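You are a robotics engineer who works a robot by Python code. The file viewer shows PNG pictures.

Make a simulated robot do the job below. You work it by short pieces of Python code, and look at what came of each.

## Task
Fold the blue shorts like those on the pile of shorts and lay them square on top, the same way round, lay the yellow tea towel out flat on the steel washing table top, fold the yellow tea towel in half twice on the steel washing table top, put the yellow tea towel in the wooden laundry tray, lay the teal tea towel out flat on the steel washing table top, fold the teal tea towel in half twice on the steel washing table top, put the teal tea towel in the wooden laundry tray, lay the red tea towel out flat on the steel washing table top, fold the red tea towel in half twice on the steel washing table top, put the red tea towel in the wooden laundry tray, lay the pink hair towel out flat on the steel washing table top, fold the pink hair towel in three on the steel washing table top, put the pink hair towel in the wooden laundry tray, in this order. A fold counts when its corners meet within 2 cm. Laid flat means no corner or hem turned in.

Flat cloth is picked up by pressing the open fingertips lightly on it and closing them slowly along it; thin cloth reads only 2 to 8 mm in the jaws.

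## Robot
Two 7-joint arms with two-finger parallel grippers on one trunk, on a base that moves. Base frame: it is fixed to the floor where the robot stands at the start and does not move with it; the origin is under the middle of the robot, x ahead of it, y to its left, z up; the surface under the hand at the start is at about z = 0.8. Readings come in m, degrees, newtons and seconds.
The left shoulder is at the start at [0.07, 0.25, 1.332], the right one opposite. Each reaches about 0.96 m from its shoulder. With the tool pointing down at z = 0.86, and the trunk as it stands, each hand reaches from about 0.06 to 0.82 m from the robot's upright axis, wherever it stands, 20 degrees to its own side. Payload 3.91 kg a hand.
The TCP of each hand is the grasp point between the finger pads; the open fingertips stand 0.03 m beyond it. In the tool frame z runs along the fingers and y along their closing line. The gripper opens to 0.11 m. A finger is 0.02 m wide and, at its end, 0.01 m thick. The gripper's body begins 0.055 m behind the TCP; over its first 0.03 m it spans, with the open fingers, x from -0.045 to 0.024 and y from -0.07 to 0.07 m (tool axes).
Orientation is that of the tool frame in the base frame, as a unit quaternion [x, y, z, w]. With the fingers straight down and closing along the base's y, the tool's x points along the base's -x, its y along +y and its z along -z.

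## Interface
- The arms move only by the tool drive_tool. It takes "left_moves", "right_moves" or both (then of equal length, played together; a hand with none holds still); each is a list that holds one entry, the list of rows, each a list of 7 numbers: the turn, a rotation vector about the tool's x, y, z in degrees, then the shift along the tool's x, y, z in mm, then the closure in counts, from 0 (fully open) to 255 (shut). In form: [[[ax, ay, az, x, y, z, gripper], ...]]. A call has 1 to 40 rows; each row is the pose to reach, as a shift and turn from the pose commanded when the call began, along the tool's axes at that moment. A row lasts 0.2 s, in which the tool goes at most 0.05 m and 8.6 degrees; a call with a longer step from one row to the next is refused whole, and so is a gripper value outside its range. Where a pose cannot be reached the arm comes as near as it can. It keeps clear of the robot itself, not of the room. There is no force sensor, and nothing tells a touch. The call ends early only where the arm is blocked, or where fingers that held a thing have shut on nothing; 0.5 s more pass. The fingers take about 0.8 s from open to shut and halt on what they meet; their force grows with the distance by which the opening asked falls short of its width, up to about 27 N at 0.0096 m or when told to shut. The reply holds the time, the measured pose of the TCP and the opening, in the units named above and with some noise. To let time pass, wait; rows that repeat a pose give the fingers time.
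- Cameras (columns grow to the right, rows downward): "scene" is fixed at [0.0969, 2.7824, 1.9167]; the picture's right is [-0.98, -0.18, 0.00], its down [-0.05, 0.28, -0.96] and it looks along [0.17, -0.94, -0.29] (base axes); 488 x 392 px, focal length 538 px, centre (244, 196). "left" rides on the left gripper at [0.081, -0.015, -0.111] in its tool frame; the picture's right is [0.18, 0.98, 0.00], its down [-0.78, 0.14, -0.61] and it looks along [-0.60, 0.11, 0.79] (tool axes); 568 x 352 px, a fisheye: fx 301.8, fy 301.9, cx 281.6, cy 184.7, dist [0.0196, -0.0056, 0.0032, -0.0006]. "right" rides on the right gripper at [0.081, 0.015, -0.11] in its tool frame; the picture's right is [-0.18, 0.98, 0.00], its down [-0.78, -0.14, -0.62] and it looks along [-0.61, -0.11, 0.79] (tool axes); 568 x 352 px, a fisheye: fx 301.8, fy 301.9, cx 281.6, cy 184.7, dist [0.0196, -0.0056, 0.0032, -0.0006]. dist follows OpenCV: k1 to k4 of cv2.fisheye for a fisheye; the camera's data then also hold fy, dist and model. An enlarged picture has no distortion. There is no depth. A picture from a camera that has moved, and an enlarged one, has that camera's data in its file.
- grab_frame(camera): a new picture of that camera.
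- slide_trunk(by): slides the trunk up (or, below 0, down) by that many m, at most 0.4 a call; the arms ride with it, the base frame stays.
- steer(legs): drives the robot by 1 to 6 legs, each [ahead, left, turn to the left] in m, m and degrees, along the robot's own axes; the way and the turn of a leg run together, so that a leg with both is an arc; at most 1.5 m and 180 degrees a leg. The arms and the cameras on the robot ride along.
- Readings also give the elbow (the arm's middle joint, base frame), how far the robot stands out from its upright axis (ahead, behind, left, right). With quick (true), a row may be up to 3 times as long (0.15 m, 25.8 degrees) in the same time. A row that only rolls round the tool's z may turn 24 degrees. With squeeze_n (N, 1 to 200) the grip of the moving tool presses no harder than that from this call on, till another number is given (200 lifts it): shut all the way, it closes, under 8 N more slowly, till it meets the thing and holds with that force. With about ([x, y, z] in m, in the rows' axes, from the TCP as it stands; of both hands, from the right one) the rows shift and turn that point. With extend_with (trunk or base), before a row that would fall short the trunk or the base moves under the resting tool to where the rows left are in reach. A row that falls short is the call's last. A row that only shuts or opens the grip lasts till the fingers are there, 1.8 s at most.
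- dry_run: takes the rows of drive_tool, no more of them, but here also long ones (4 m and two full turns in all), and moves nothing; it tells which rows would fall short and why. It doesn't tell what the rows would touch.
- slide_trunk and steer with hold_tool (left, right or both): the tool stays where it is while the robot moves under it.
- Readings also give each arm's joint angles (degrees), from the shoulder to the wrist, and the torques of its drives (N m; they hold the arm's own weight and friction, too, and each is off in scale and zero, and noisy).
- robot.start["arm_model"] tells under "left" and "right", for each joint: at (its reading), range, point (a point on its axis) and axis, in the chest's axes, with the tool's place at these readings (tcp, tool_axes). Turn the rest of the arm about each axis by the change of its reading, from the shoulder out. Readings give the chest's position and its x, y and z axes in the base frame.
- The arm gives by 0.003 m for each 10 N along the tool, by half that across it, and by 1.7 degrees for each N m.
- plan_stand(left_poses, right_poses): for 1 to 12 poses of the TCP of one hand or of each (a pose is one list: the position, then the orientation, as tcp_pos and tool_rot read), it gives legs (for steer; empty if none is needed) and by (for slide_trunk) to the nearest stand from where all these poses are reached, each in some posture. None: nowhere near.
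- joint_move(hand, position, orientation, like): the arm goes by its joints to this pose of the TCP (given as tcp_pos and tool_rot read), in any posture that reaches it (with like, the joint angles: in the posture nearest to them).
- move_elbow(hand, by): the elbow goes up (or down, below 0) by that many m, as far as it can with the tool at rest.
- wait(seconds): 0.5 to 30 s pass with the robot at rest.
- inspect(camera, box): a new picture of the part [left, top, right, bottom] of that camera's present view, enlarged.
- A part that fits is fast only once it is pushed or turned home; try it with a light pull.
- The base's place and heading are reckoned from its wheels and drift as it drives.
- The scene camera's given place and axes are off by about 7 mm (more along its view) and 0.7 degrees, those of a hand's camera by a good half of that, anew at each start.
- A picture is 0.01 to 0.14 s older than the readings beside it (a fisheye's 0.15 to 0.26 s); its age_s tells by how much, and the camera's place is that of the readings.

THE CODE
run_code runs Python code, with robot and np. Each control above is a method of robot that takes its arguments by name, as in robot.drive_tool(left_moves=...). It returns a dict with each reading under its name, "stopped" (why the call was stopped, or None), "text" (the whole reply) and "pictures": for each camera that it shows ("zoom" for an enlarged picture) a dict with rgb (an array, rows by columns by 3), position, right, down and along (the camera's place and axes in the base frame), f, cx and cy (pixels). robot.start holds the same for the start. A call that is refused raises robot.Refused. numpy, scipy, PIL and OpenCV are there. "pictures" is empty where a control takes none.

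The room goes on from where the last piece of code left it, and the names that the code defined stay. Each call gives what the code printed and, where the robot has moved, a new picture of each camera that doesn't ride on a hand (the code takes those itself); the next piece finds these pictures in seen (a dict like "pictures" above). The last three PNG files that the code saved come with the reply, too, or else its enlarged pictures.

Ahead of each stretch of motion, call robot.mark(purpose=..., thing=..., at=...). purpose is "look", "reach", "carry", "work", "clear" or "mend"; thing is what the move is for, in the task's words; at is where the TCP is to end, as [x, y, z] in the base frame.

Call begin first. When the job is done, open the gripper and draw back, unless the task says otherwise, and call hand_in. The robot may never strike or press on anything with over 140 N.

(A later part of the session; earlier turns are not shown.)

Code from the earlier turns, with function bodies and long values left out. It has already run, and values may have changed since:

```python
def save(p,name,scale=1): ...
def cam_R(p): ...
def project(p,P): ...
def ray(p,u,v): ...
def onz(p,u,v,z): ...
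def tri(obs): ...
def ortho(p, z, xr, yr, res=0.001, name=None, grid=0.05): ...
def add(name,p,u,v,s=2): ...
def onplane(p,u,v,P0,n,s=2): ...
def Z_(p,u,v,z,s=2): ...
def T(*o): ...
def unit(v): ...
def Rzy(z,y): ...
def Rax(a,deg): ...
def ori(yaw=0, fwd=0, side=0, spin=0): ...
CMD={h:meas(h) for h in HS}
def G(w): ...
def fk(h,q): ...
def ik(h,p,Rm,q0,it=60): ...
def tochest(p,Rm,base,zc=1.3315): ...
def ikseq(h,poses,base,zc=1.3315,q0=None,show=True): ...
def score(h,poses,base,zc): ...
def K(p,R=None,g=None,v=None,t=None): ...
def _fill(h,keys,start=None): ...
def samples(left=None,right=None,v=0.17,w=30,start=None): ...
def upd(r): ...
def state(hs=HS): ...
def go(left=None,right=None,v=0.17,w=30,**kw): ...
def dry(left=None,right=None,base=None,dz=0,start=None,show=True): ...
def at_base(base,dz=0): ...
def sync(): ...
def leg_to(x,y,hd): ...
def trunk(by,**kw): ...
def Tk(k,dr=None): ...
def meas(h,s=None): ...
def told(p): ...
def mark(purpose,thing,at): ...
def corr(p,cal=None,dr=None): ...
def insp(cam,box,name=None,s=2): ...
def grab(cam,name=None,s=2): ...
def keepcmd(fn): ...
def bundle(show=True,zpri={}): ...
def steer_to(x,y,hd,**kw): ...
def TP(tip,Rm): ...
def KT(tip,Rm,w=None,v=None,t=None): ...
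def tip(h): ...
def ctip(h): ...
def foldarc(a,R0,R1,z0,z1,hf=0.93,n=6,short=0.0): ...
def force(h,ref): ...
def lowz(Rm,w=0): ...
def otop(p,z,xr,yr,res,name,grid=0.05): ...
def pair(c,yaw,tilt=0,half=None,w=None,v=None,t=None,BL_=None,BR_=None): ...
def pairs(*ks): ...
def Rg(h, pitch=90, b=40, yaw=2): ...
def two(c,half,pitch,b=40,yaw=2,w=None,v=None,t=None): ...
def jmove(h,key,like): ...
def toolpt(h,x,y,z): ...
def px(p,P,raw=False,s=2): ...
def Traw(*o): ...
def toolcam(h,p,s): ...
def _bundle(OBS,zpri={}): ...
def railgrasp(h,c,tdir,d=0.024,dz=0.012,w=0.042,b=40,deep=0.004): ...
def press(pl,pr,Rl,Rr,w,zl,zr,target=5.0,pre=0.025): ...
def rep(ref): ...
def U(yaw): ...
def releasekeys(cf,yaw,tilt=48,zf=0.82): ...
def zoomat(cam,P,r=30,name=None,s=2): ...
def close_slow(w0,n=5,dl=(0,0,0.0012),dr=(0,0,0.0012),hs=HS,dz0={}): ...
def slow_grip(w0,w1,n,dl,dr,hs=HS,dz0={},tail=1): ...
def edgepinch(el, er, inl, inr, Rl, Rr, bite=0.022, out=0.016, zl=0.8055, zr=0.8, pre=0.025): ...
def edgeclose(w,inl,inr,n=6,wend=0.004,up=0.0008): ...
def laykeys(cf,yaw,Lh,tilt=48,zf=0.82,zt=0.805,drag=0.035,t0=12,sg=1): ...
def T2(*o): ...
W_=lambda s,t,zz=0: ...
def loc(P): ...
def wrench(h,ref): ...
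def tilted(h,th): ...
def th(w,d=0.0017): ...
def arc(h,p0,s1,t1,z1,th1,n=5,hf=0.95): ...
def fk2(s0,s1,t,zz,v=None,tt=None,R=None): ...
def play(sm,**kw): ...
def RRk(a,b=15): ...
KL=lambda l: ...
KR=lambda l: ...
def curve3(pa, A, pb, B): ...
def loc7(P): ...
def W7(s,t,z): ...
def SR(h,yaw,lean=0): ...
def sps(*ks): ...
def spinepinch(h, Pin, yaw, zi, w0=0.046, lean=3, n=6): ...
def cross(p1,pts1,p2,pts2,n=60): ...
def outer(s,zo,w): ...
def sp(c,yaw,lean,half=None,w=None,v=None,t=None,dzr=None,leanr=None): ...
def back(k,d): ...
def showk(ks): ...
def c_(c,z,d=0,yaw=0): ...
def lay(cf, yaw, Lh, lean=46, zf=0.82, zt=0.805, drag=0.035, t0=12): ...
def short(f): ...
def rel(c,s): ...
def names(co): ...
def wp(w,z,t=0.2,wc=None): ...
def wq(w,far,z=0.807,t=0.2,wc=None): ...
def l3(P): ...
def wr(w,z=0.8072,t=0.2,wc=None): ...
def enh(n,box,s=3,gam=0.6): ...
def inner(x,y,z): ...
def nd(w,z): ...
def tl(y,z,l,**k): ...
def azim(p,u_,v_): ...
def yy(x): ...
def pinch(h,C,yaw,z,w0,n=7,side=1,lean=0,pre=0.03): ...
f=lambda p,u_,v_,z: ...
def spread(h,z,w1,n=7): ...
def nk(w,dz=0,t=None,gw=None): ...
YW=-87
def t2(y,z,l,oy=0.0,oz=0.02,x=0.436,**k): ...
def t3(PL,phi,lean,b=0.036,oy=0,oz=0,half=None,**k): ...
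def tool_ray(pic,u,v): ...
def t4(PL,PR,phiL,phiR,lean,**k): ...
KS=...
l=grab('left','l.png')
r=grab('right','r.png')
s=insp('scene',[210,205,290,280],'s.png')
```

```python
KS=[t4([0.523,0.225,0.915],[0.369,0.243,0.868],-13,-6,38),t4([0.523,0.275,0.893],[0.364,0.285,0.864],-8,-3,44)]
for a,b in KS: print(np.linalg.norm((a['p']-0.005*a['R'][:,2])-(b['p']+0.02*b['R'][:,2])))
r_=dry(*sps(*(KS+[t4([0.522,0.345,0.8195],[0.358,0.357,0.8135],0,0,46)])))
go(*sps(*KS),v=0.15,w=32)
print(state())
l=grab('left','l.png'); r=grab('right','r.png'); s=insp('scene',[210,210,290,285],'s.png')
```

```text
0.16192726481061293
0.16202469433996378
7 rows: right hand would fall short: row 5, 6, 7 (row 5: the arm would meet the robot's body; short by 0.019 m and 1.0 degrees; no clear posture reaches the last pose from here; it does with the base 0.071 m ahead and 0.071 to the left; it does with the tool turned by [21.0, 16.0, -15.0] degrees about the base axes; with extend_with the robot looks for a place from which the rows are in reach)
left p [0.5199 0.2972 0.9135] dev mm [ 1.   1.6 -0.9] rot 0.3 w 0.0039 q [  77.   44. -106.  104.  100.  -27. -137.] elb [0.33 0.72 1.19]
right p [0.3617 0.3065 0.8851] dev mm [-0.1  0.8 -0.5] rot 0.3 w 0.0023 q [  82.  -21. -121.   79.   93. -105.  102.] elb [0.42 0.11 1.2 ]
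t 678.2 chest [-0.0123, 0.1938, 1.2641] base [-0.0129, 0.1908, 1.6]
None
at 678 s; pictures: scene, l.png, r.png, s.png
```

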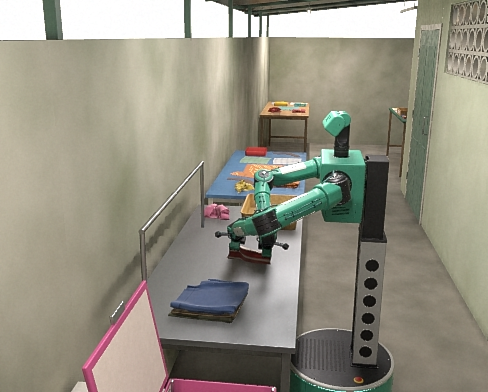

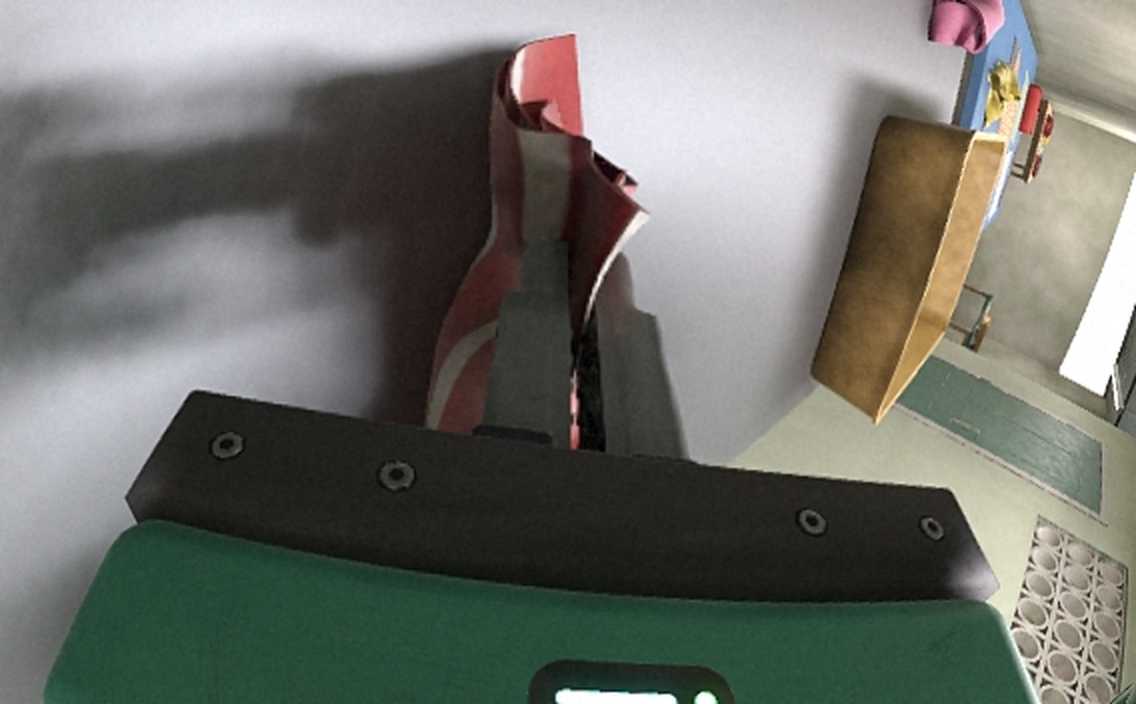

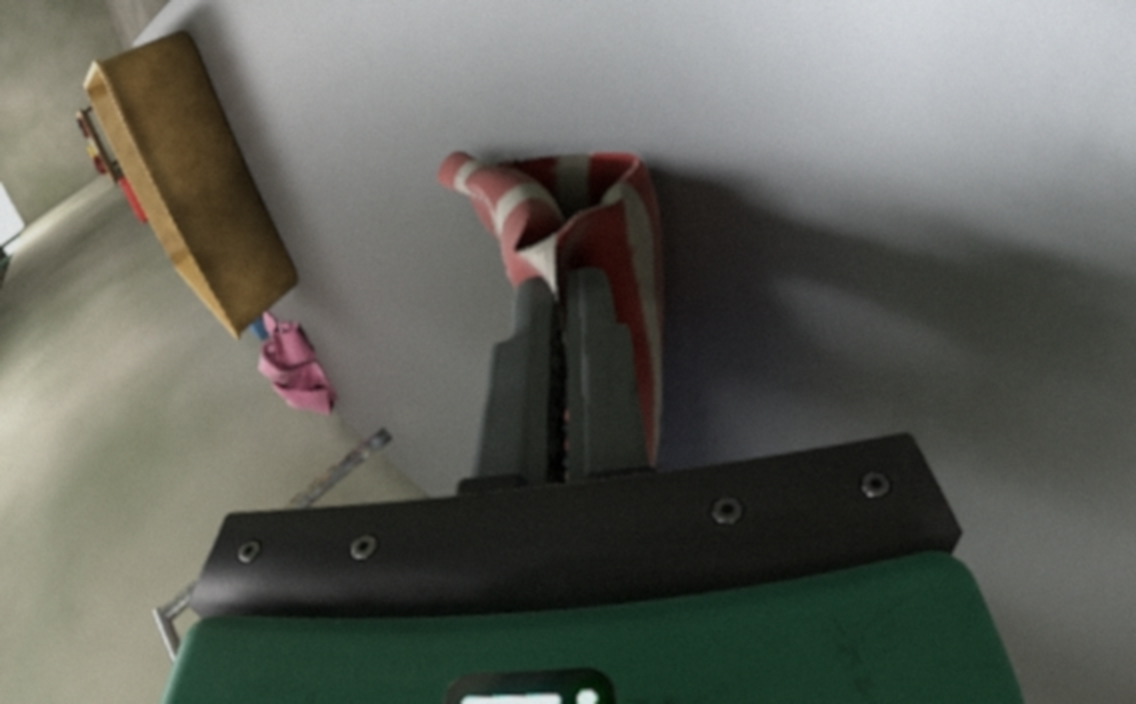

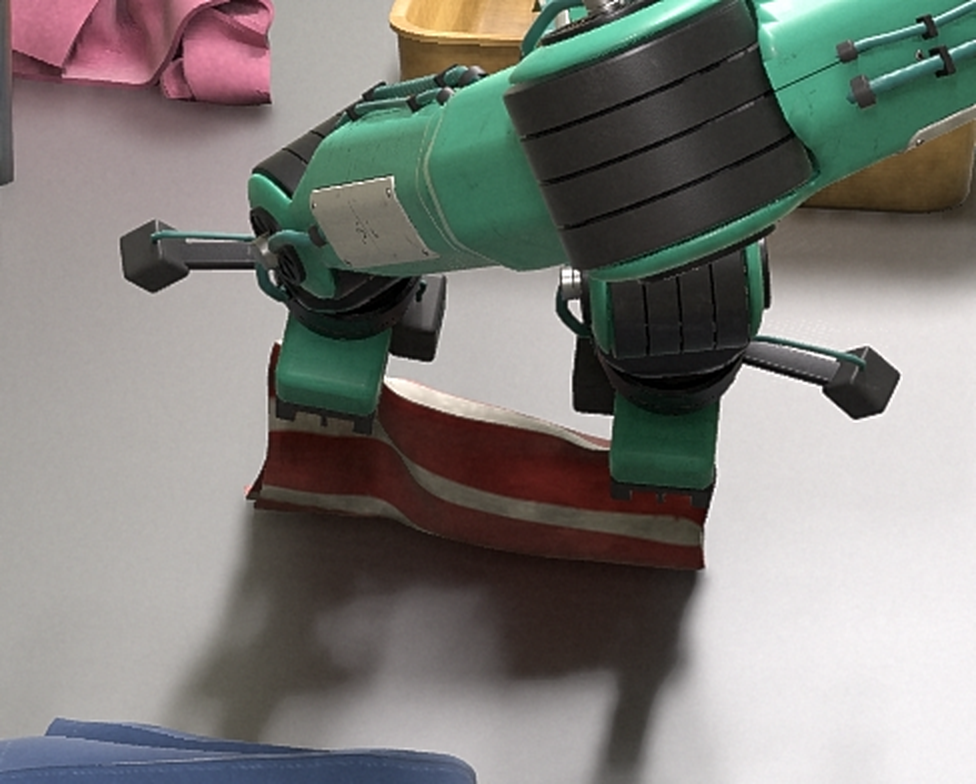

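```python
lz=insp('left',[220,5,340,125],'lz.png',2)
rz=insp('right',[205,50,355,200],'rz.png',2)
```

```text
at 678 s; pictures: lz.png, rz.png
```

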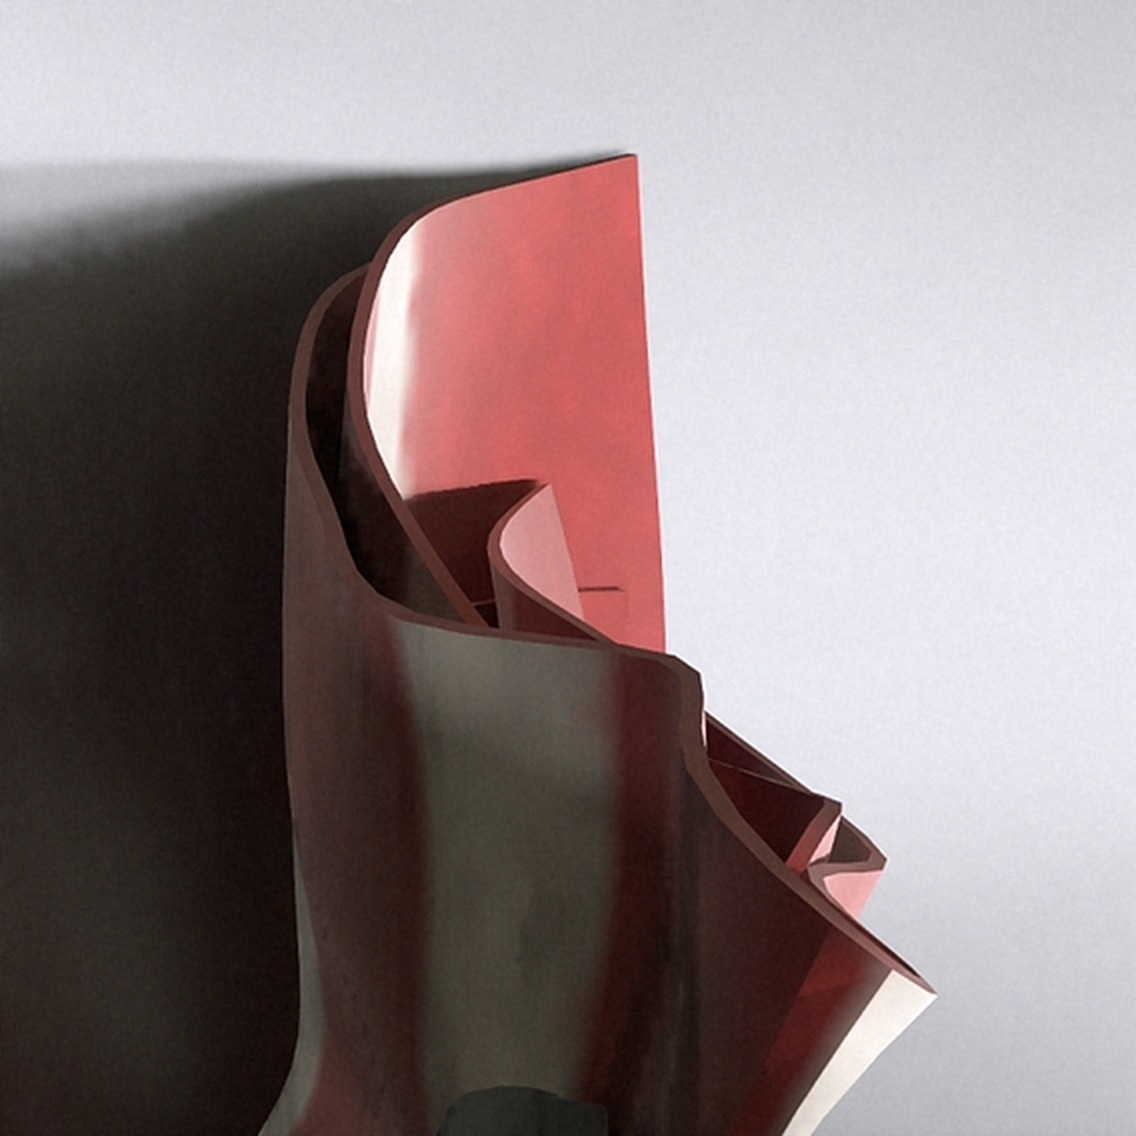

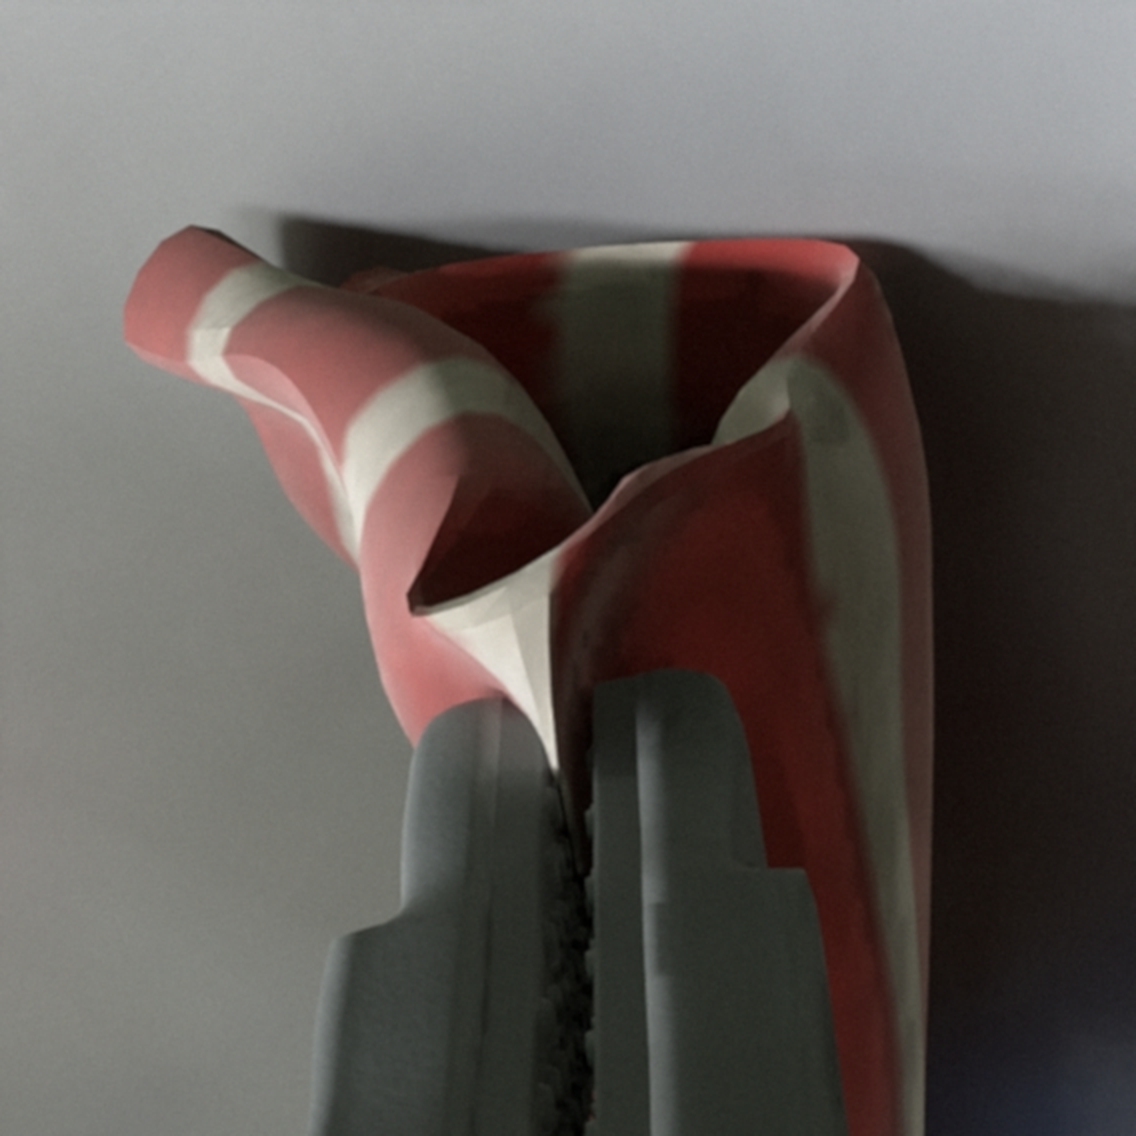

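```python
for nm,p_,z_ in [('L2',(637,155),0.807),('top',(550,485),0.811),('third',(622,588),0.809),('L2side',(665,650),0.807)]: print(nm,np.round(Z_(lz,p_[0],p_[1],z_),4))
for nm,p_,z_ in [('Cbot',(355,275),0.805),('Ctop',(190,228),0.815),('Ctop',(125,320),0.835)]: print(nm,np.round(Z_(rz,p_[0],p_[1],z_),4))
pL,RL=CMD['left']; print(pL+RL@np.array([0.038,0.005,-0.015]))
```

```text
L2 [0.5876 0.1978 0.807 ]
top [0.5592 0.2091 0.811 ]
third [0.5497 0.1952 0.809 ]
L2side [0.5432 0.1853 0.807 ]
Cbot [0.3619 0.1937 0.805 ]
Ctop [0.3544 0.1778 0.815 ]
Ctop [0.3546 0.1911 0.835 ]
[0.5541 0.3043 0.9338]
at 678 s; pictures: none, as the robot has not moved
```

```python
def t5(PL,PR,phiL,phiR,leanL,leanR,**k):
    return KT(PL,Rax(U(YW),-phiL)@SR('left',YW,leanL),**k),KT(PR,Rax(U(YW),-phiR)@SR('right',YW,leanR),**k)
KS=[t5([0.543,0.282,0.903],[0.364,0.29,0.862],-25,-5,42,38,t=0.8),t5([0.544,0.305,0.872],[0.364,0.312,0.842],-22,-3,44,33),t5([0.541,0.328,0.84],[0.364,0.33,0.822],-12,0,46,30),t5([0.537,0.342,0.8205],[0.364,0.342,0.811],-3,0,46,28)]
for a,b in KS: print(np.linalg.norm((a['p']-0.005*a['R'][:,2])-(b['p']+0.02*b['R'][:,2])))
r_=dry(*sps(*KS))
```

```text
0.177346400373414
0.17624545317596782
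0.17499237900296724
0.1736723762108219
9 rows: every row is in reach
at 678 s; pictures: scene
```

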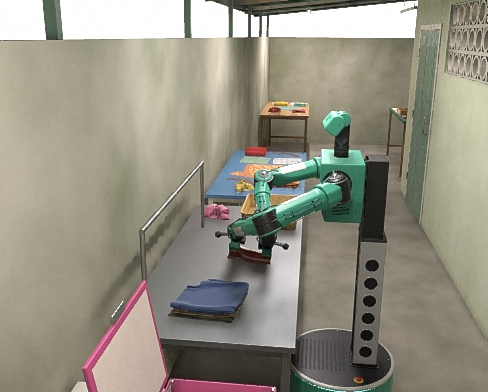

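```python
mark('mend','red tea towel',[0.539,0.282,0.904])
go(*sps(t5([0.539,0.282,0.904],[0.364,0.29,0.863],-27,-5,42,38,t=0.8)),v=0.15,w=32)
print(state())
l=grab('left','l.png'); lz=insp('left',[205,5,345,145],'lz.png',2); s=insp('scene',[220,225,280,275],'s.png')
```

```text
left p [0.5278 0.3033 0.9233] dev mm [-0.1  1.8 -0.6] rot 0.4 w 0.0039 q [  75.   47. -105.  110.   57.  -22. -111.] elb [0.32 0.73 1.18]
right p [0.3621 0.3098 0.8869] dev mm [1.1 1.5 0.3] rot 0.4 w 0.0023 q [  84.  -19. -120.   83.   91. -100.  105.] elb [0.43 0.1  1.21]
t 679.4 chest [-0.0127, 0.1941, 1.2638] base [-0.0129, 0.1908, 1.6]
None
at 680 s; pictures: scene, l.png, lz.png, s.png
```

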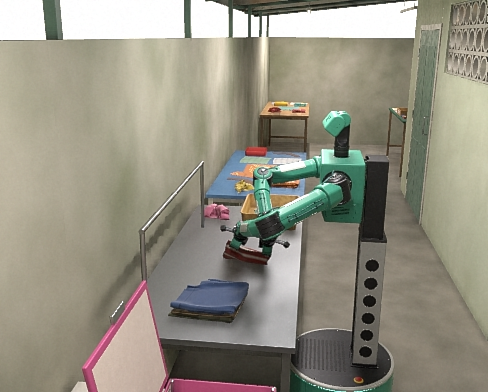

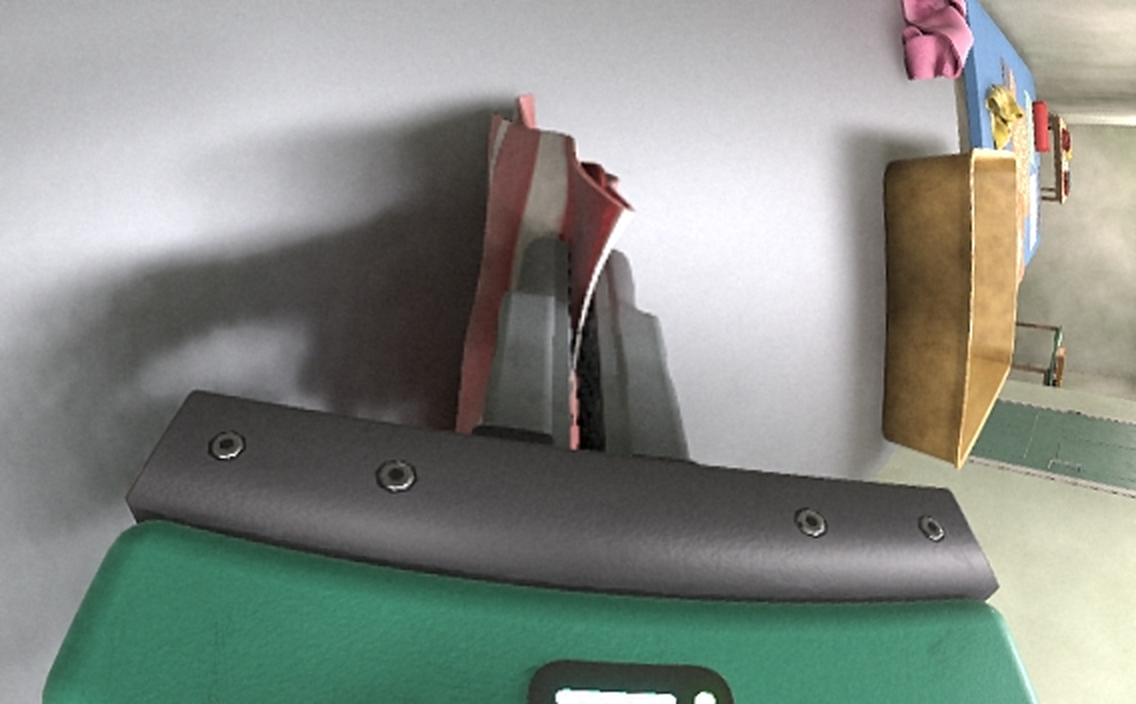

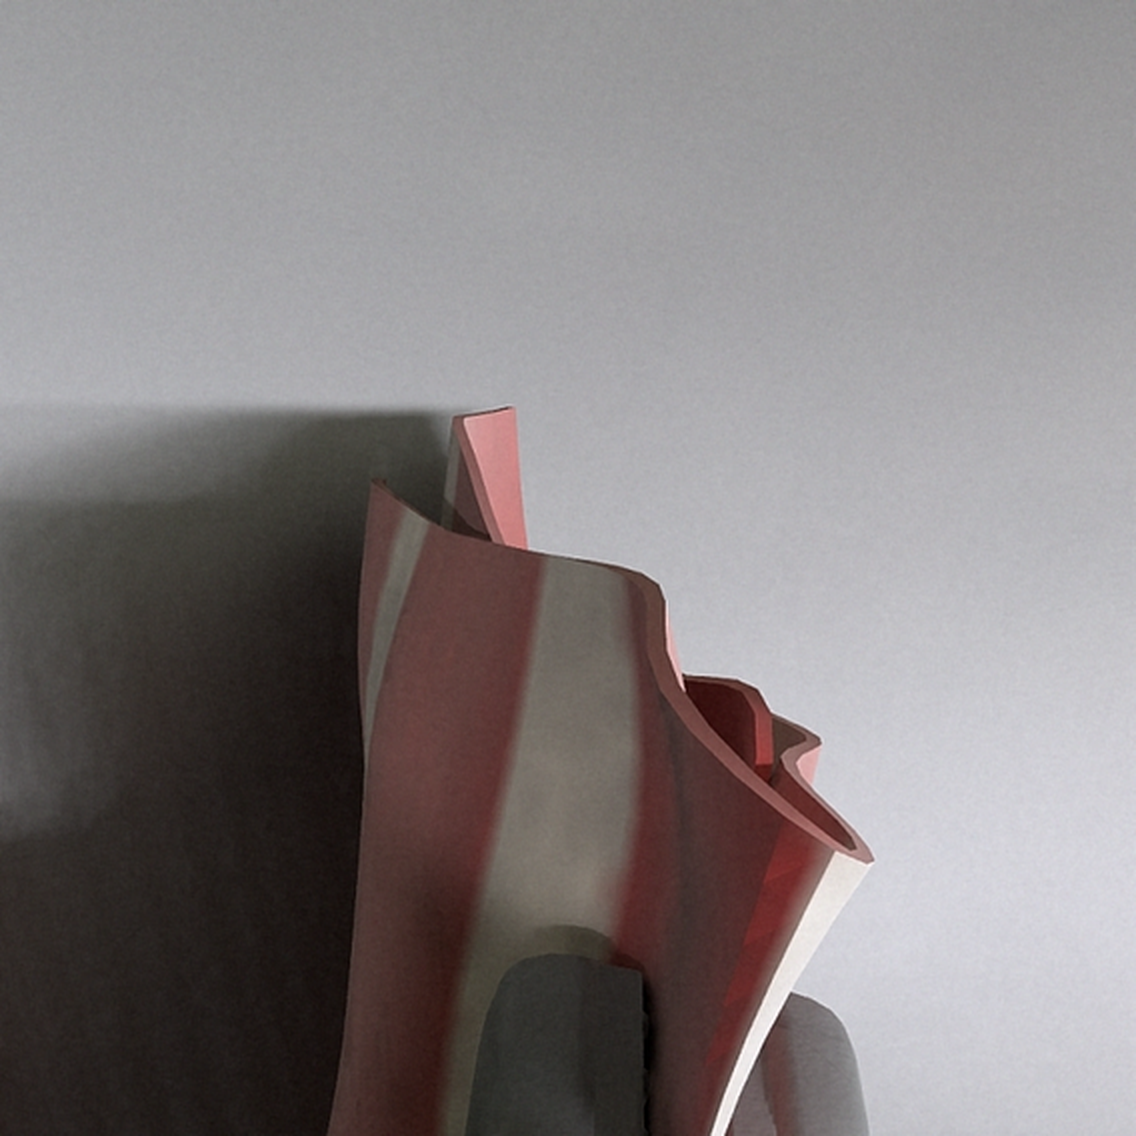

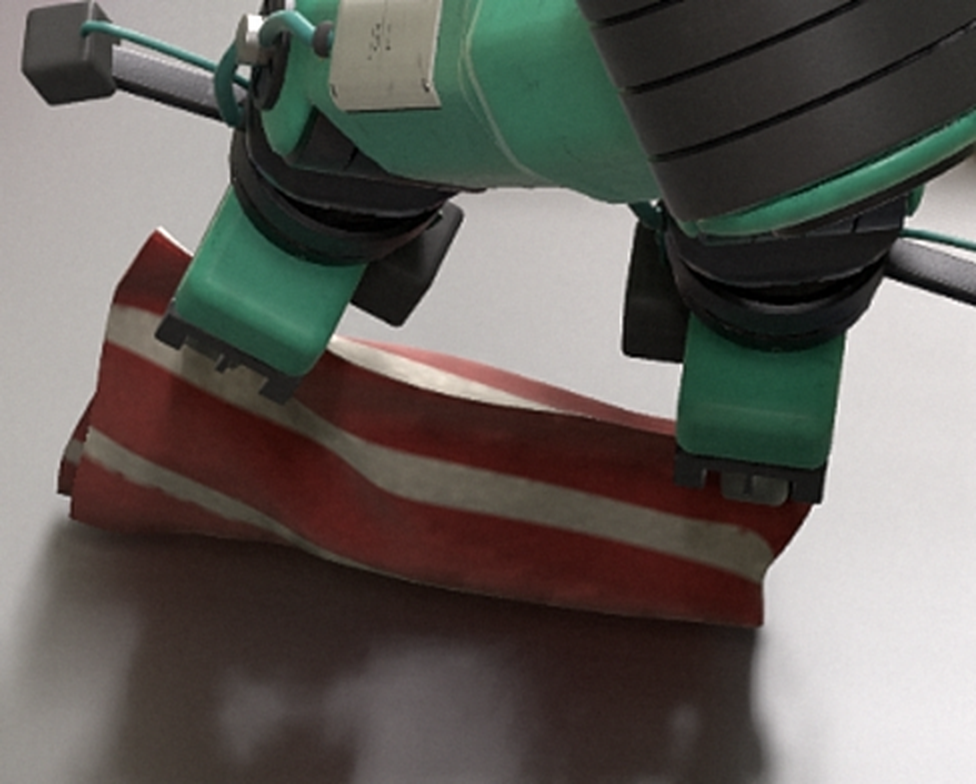

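```python
KS=[t5([0.539,0.305,0.885],[0.364,0.31,0.852],-15,-3,44,34),t5([0.538,0.332,0.85],[0.364,0.332,0.828],-6,0,46,30),t5([0.536,0.352,0.8205],[0.364,0.349,0.811],0,0,46,27)]
r_=dry(*sps(*KS))
mark('work','red tea towel',[0.536,0.352,0.8205])
if 'every row' in r_['text']: go(*sps(*KS),v=0.11,w=30)
print(state())
l=grab('left','l.png'); r=grab('right','r.png'); s=insp('scene',[210,215,290,290],'s.png')
```

```text
5 rows: every row is in reach
left p [0.5352 0.3748 0.841 ] dev mm [ 0.3  1.2 -0.3] rot 0.4 w 0.0039 q [  65.   47.  -98.   89.  123.  -37. -165.] elb [0.3  0.73 1.14]
right p [0.3634 0.3635 0.8382] dev mm [0.1 0.9 0.5] rot 0.2 w 0.0023 q [  75.  -20. -116.   74.   85.  -93.   97.] elb [0.41 0.11 1.16]
t 681.4 chest [-0.0126, 0.1941, 1.2645] base [-0.0129, 0.1908, 1.6]
None
at 681 s; pictures: scene, l.png, r.png, s.png
```

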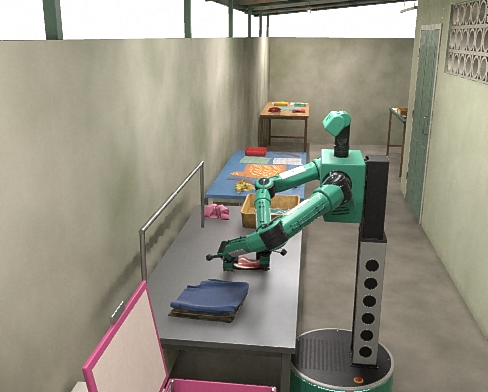

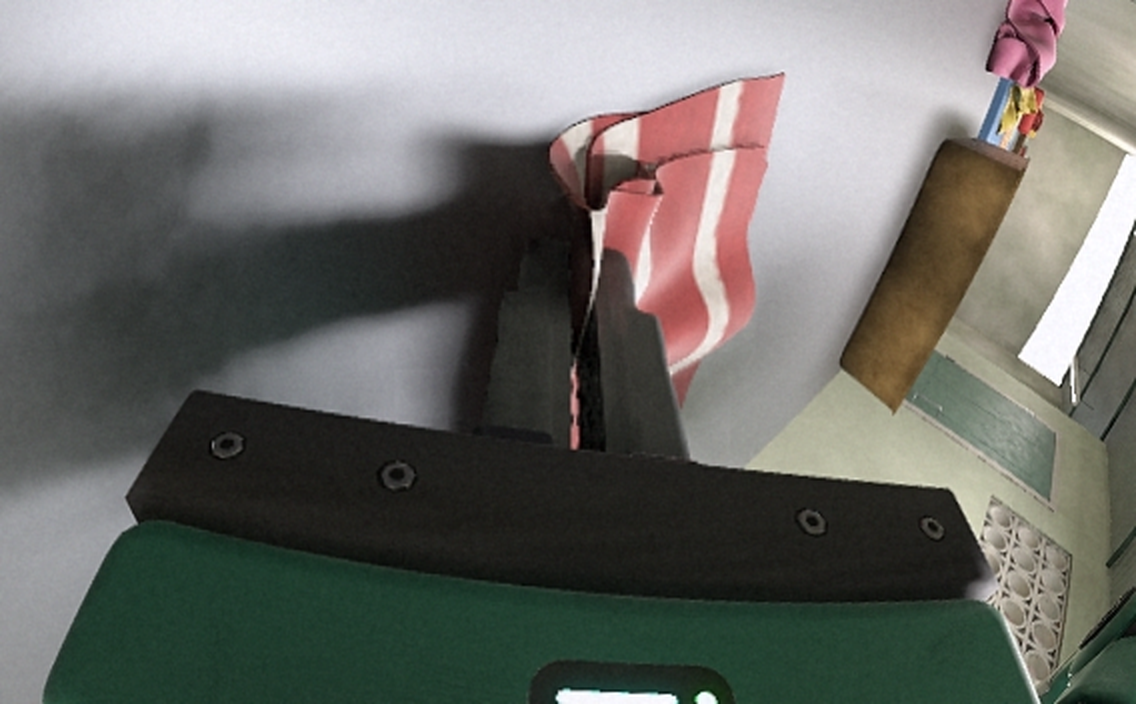

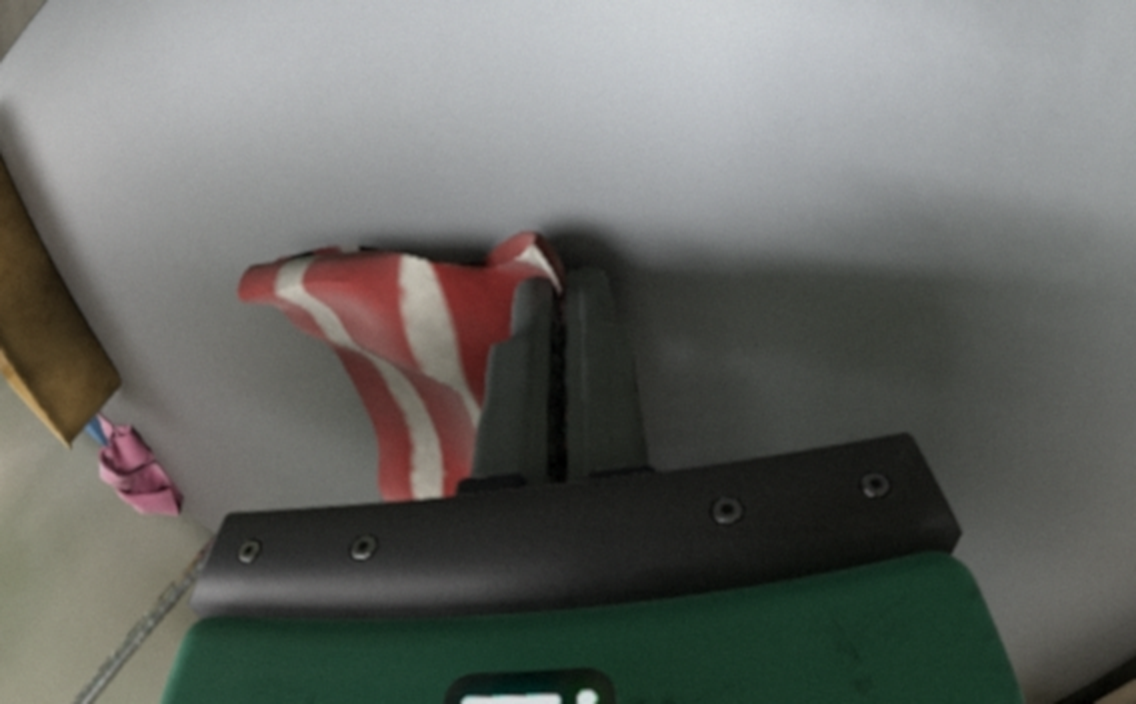

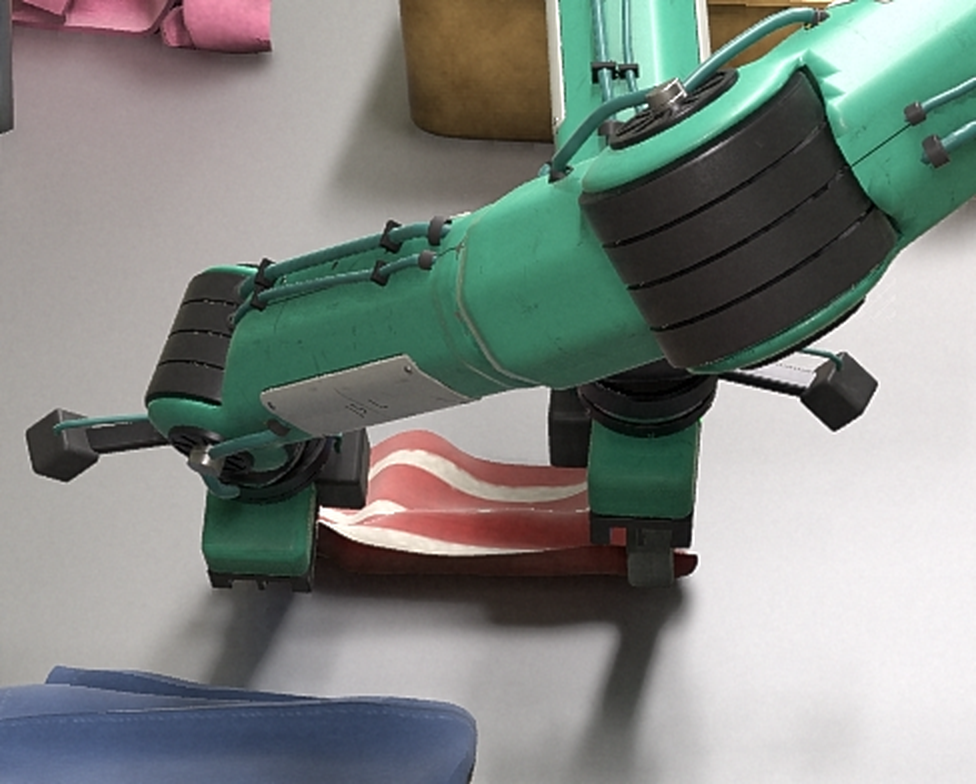

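```python
lz=insp('left',[265,20,405,160],'lz.png',2)
rz=insp('right',[110,90,290,270],'rz.png',2)
```

```text
at 681 s; pictures: lz.png, rz.png
```

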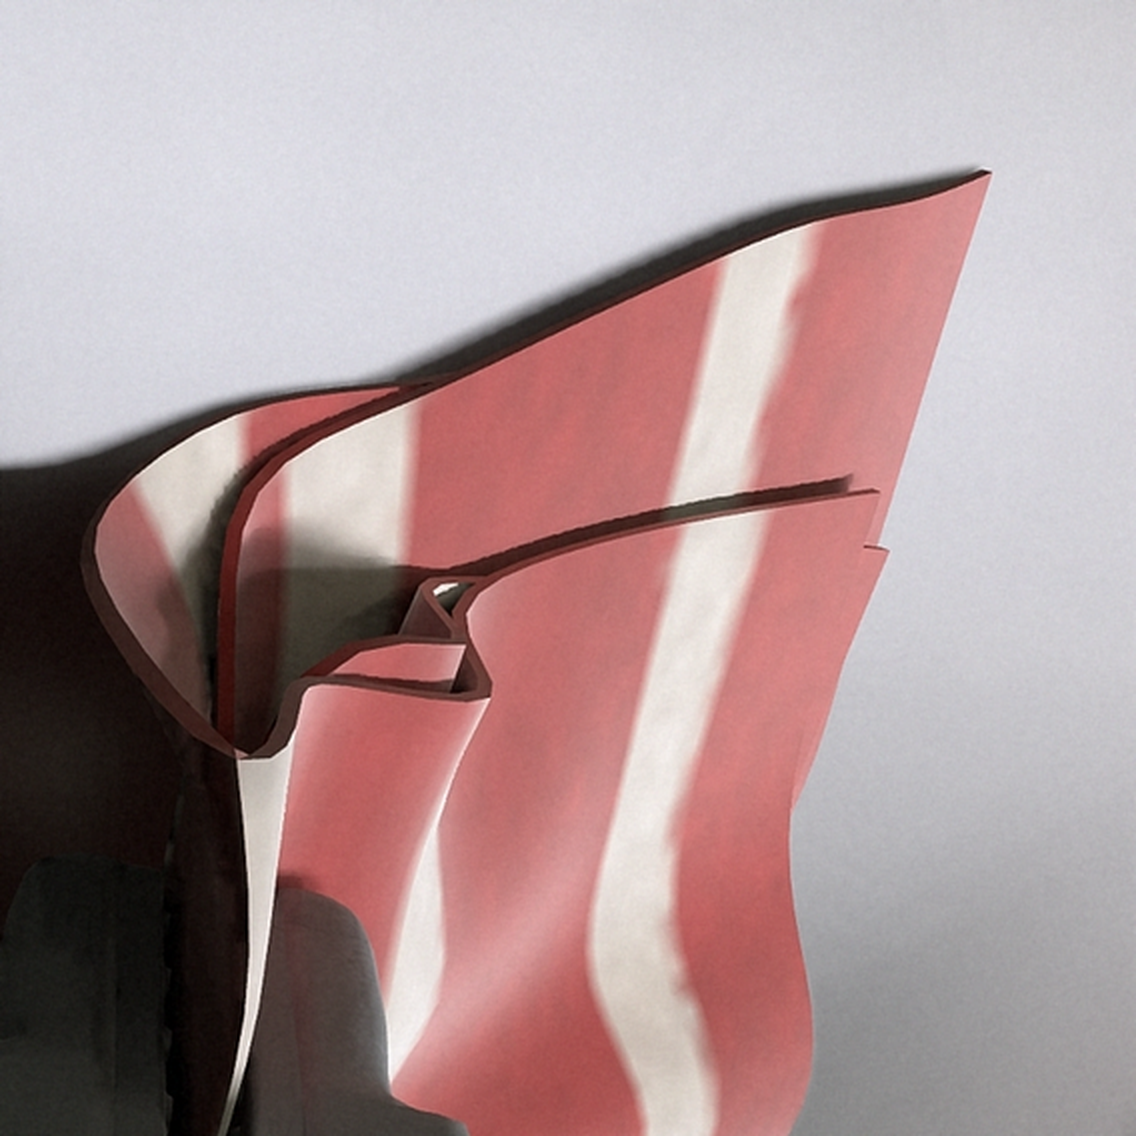

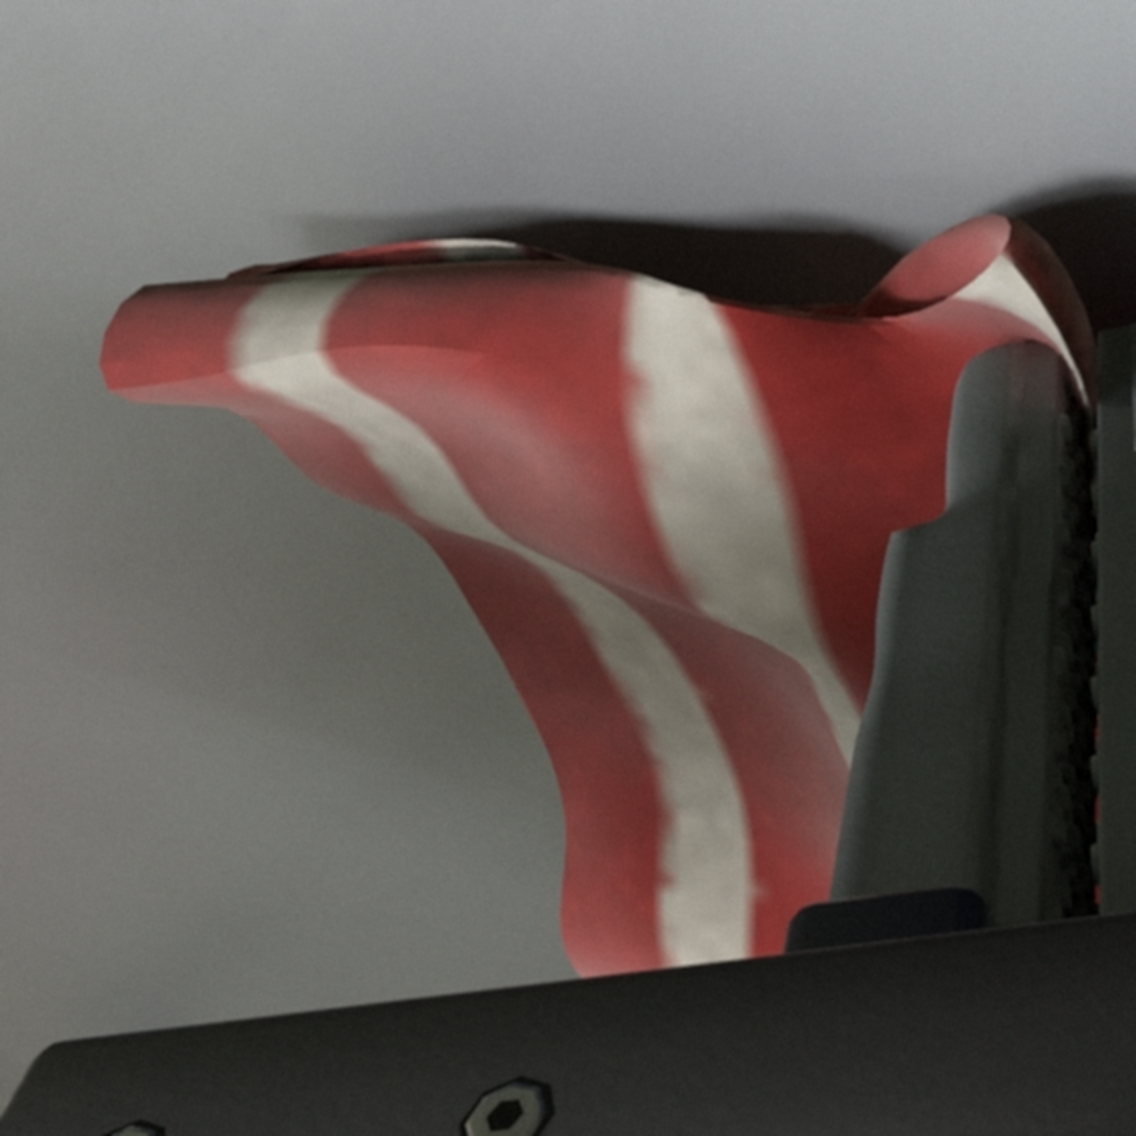

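```python
for nm,p_,z_ in [('L2',(990,172),0.8085),('L2 stripe',(770,238),0.8085),('L2 st1',(400,400),0.8095),('L1 hem',(420,383),0.8066),('L1 st',(243,413),0.8066),('top',(878,490),0.812),('third',(888,549),0.810),('top st',(722,522),0.812)]: print(nm,np.round(Z_(lz,p_[0],p_[1],z_),4))
print('hump',T((l,755,300),(s,420,430)))
for nm,p_,z_ in [('Cbot',(230,275),0.806),('Ctop',(140,287),0.812),('Ctop',(110,388),0.83)]: print(nm,np.round(Z_(rz,p_[0],p_[1],z_),4))
```

```text
L2 [0.596  0.2351 0.8085]
L2 stripe [0.5879 0.2769 0.8085]
L2 st1 [0.5744 0.3288 0.8095]
L1 hem [0.5748 0.3225 0.8066]
L1 st [0.5726 0.3437 0.8066]
top [0.5656 0.2395 0.812 ]
third [0.5579 0.225  0.81  ]
top st [0.5637 0.2733 0.812 ]
hump (array([0.5048, 0.2408, 0.8297]), [0.0018, 0.0018])
Cbot [0.3695 0.2078 0.806 ]
Ctop [0.3698 0.1952 0.812 ]
Ctop [0.3732 0.2096 0.83  ]
at 681 s; pictures: none, as the robot has not moved
```

```python
Lk=[KT([0.536,0.364,0.8205],SR('left',YW,47),t=0.4),KT([0.536,0.367,0.826],SR('left',YW,47),w=0.02,t=0.6),KT([0.535,0.405,0.842],SR('left',YW,45),w=0.03,v=0.07),KT([0.53,0.39,0.90],SR('left',YW,28),w=0.03),KT([0.50,0.28,0.93],SR('left',YW,0),w=0.03)]
Rk=[KT([0.364,0.349,0.811],SR('right',YW,27),t=0.4),KT([0.364,0.351,0.815],SR('right',YW,27),w=0.02,t=0.6),KT([0.362,0.365,0.85],SR('right',YW,22),w=0.03,v=0.07),KT([0.35,0.33,0.90],SR('right',YW,12),w=0.03),KT([0.335,0.28,0.93],SR('right',YW,0),w=0.03)]
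r_=dry(Lk,Rk)
mark('clear','red tea towel',[0.50,0.28,0.93])
if 'every row' in r_['text']: go(Lk,Rk,v=0.15,w=35)
print(state())
l=grab('left','l.png'); r=grab('right','r.png'); s=insp('scene',[215,235,285,290],'s.png')
```

```text
16 rows: every row is in reach
left p [0.5003 0.2803 0.9599] dev mm [ 0.3  0.3 -0.1] rot 0.3 w 0.0293 q [  94.   25. -113.  104.   88.  -69. -100.] elb [0.41 0.6  1.29]
right p [0.3347 0.2813 0.9606] dev mm [-0.3  1.3  0.6] rot 0.3 w 0.0296 q [  84.    6. -103.  114.   78.  -80.  108.] elb [ 0.46 -0.07  1.22]
t 684.9 chest [-0.012, 0.1921, 1.2691] base [-0.0129, 0.1907, 1.6]
None
at 685 s; pictures: scene, l.png, r.png, s.png
```

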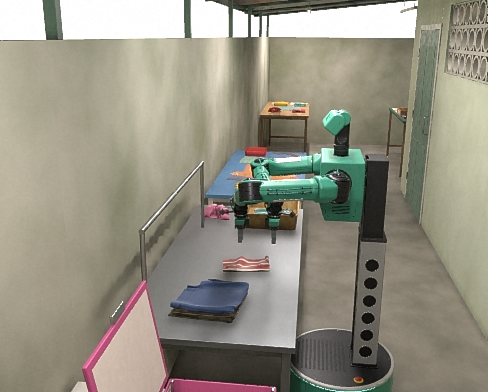

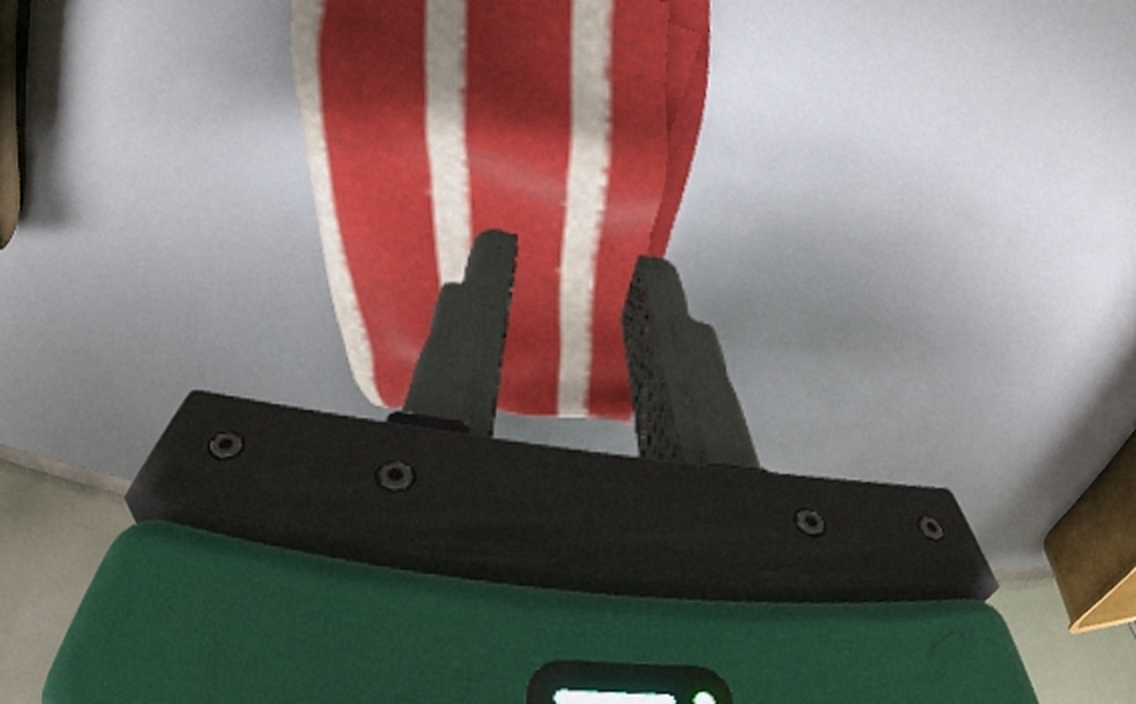

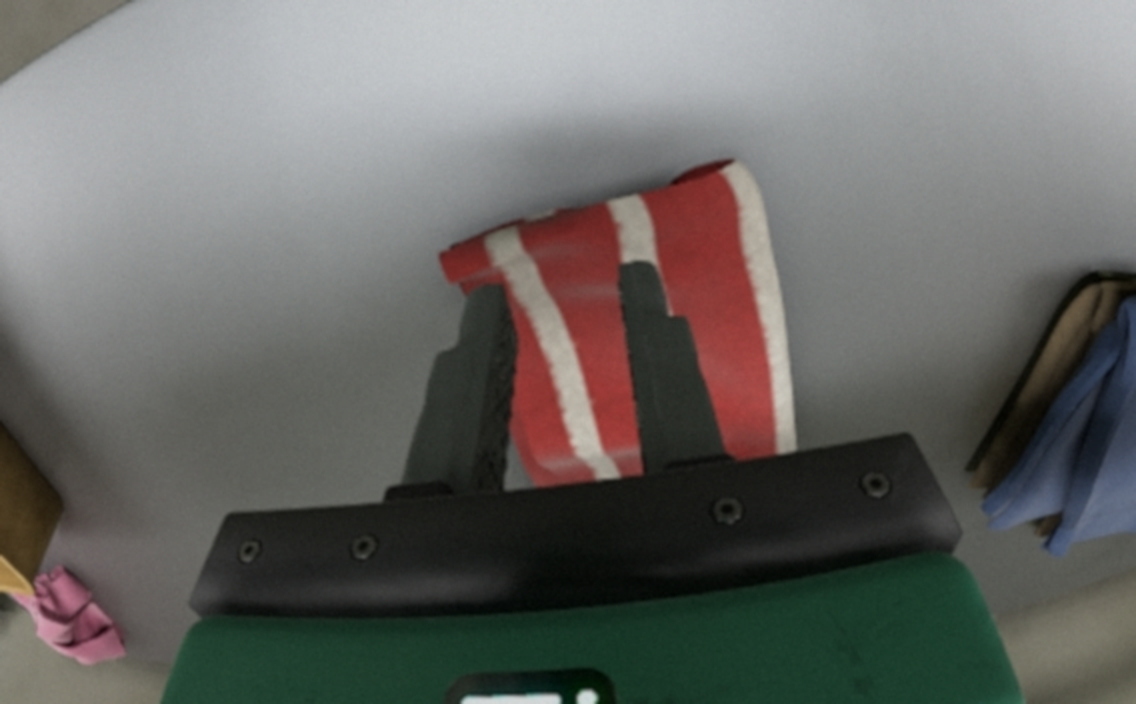

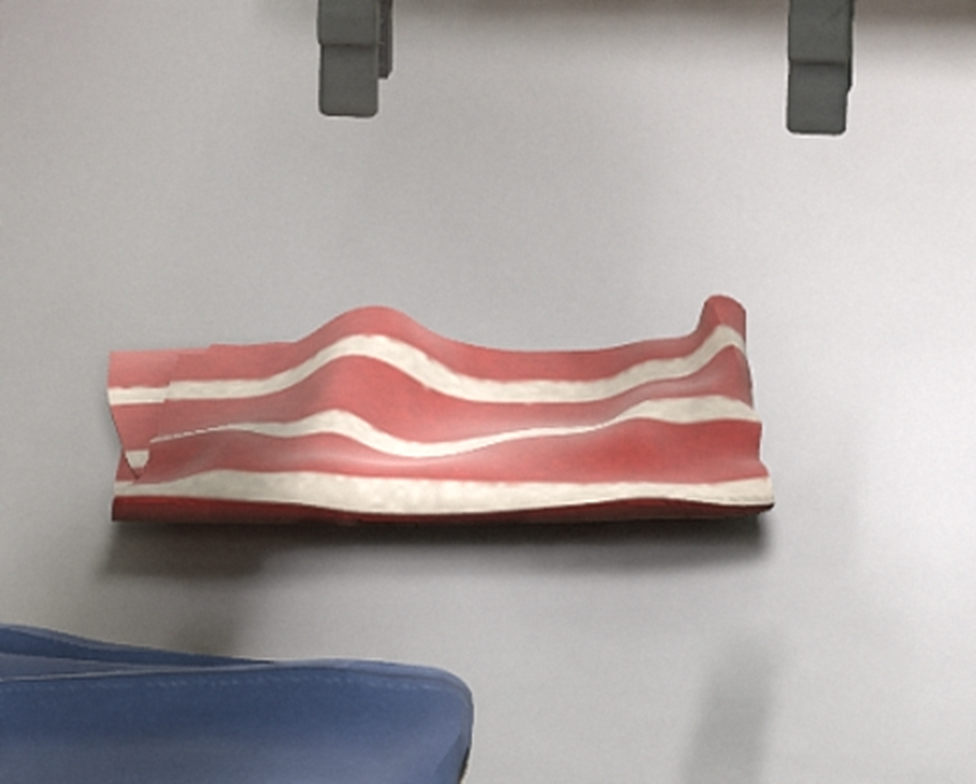

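```python
Lk=[KT([0.556,0.238,0.865],SR('left',14,0),w=0.056)]
r_=dry(Lk)
mark('mend','red tea towel',[0.556,0.238,0.865])
if 'every row' in r_['text']: go(Lk,None,v=0.15,w=40)
print(state())
l=grab('left','l.png'); lz=insp('left',[190,20,390,220],'lz.png',2)
```

```text
17 rows: every row is in reach
left p [0.5566 0.2391 0.8946] dev mm [ 0.6  1.1 -0.4] rot 0.4 w 0.0566 q [  85.   16. -111.   86.   86.  -67.   -6.] elb [0.43 0.55 1.23]
right p [0.3349 0.2808 0.9605] dev mm [-0.1  0.8  0.5] rot 0.4 w 0.0296 q [  84.    6. -103.  114.   78.  -80.  108.] elb [ 0.46 -0.07  1.22]
t 687.8 chest [-0.012, 0.1924, 1.2693] base [-0.0129, 0.1908, 1.6]
None
at 688 s; pictures: scene, l.png, lz.png
```

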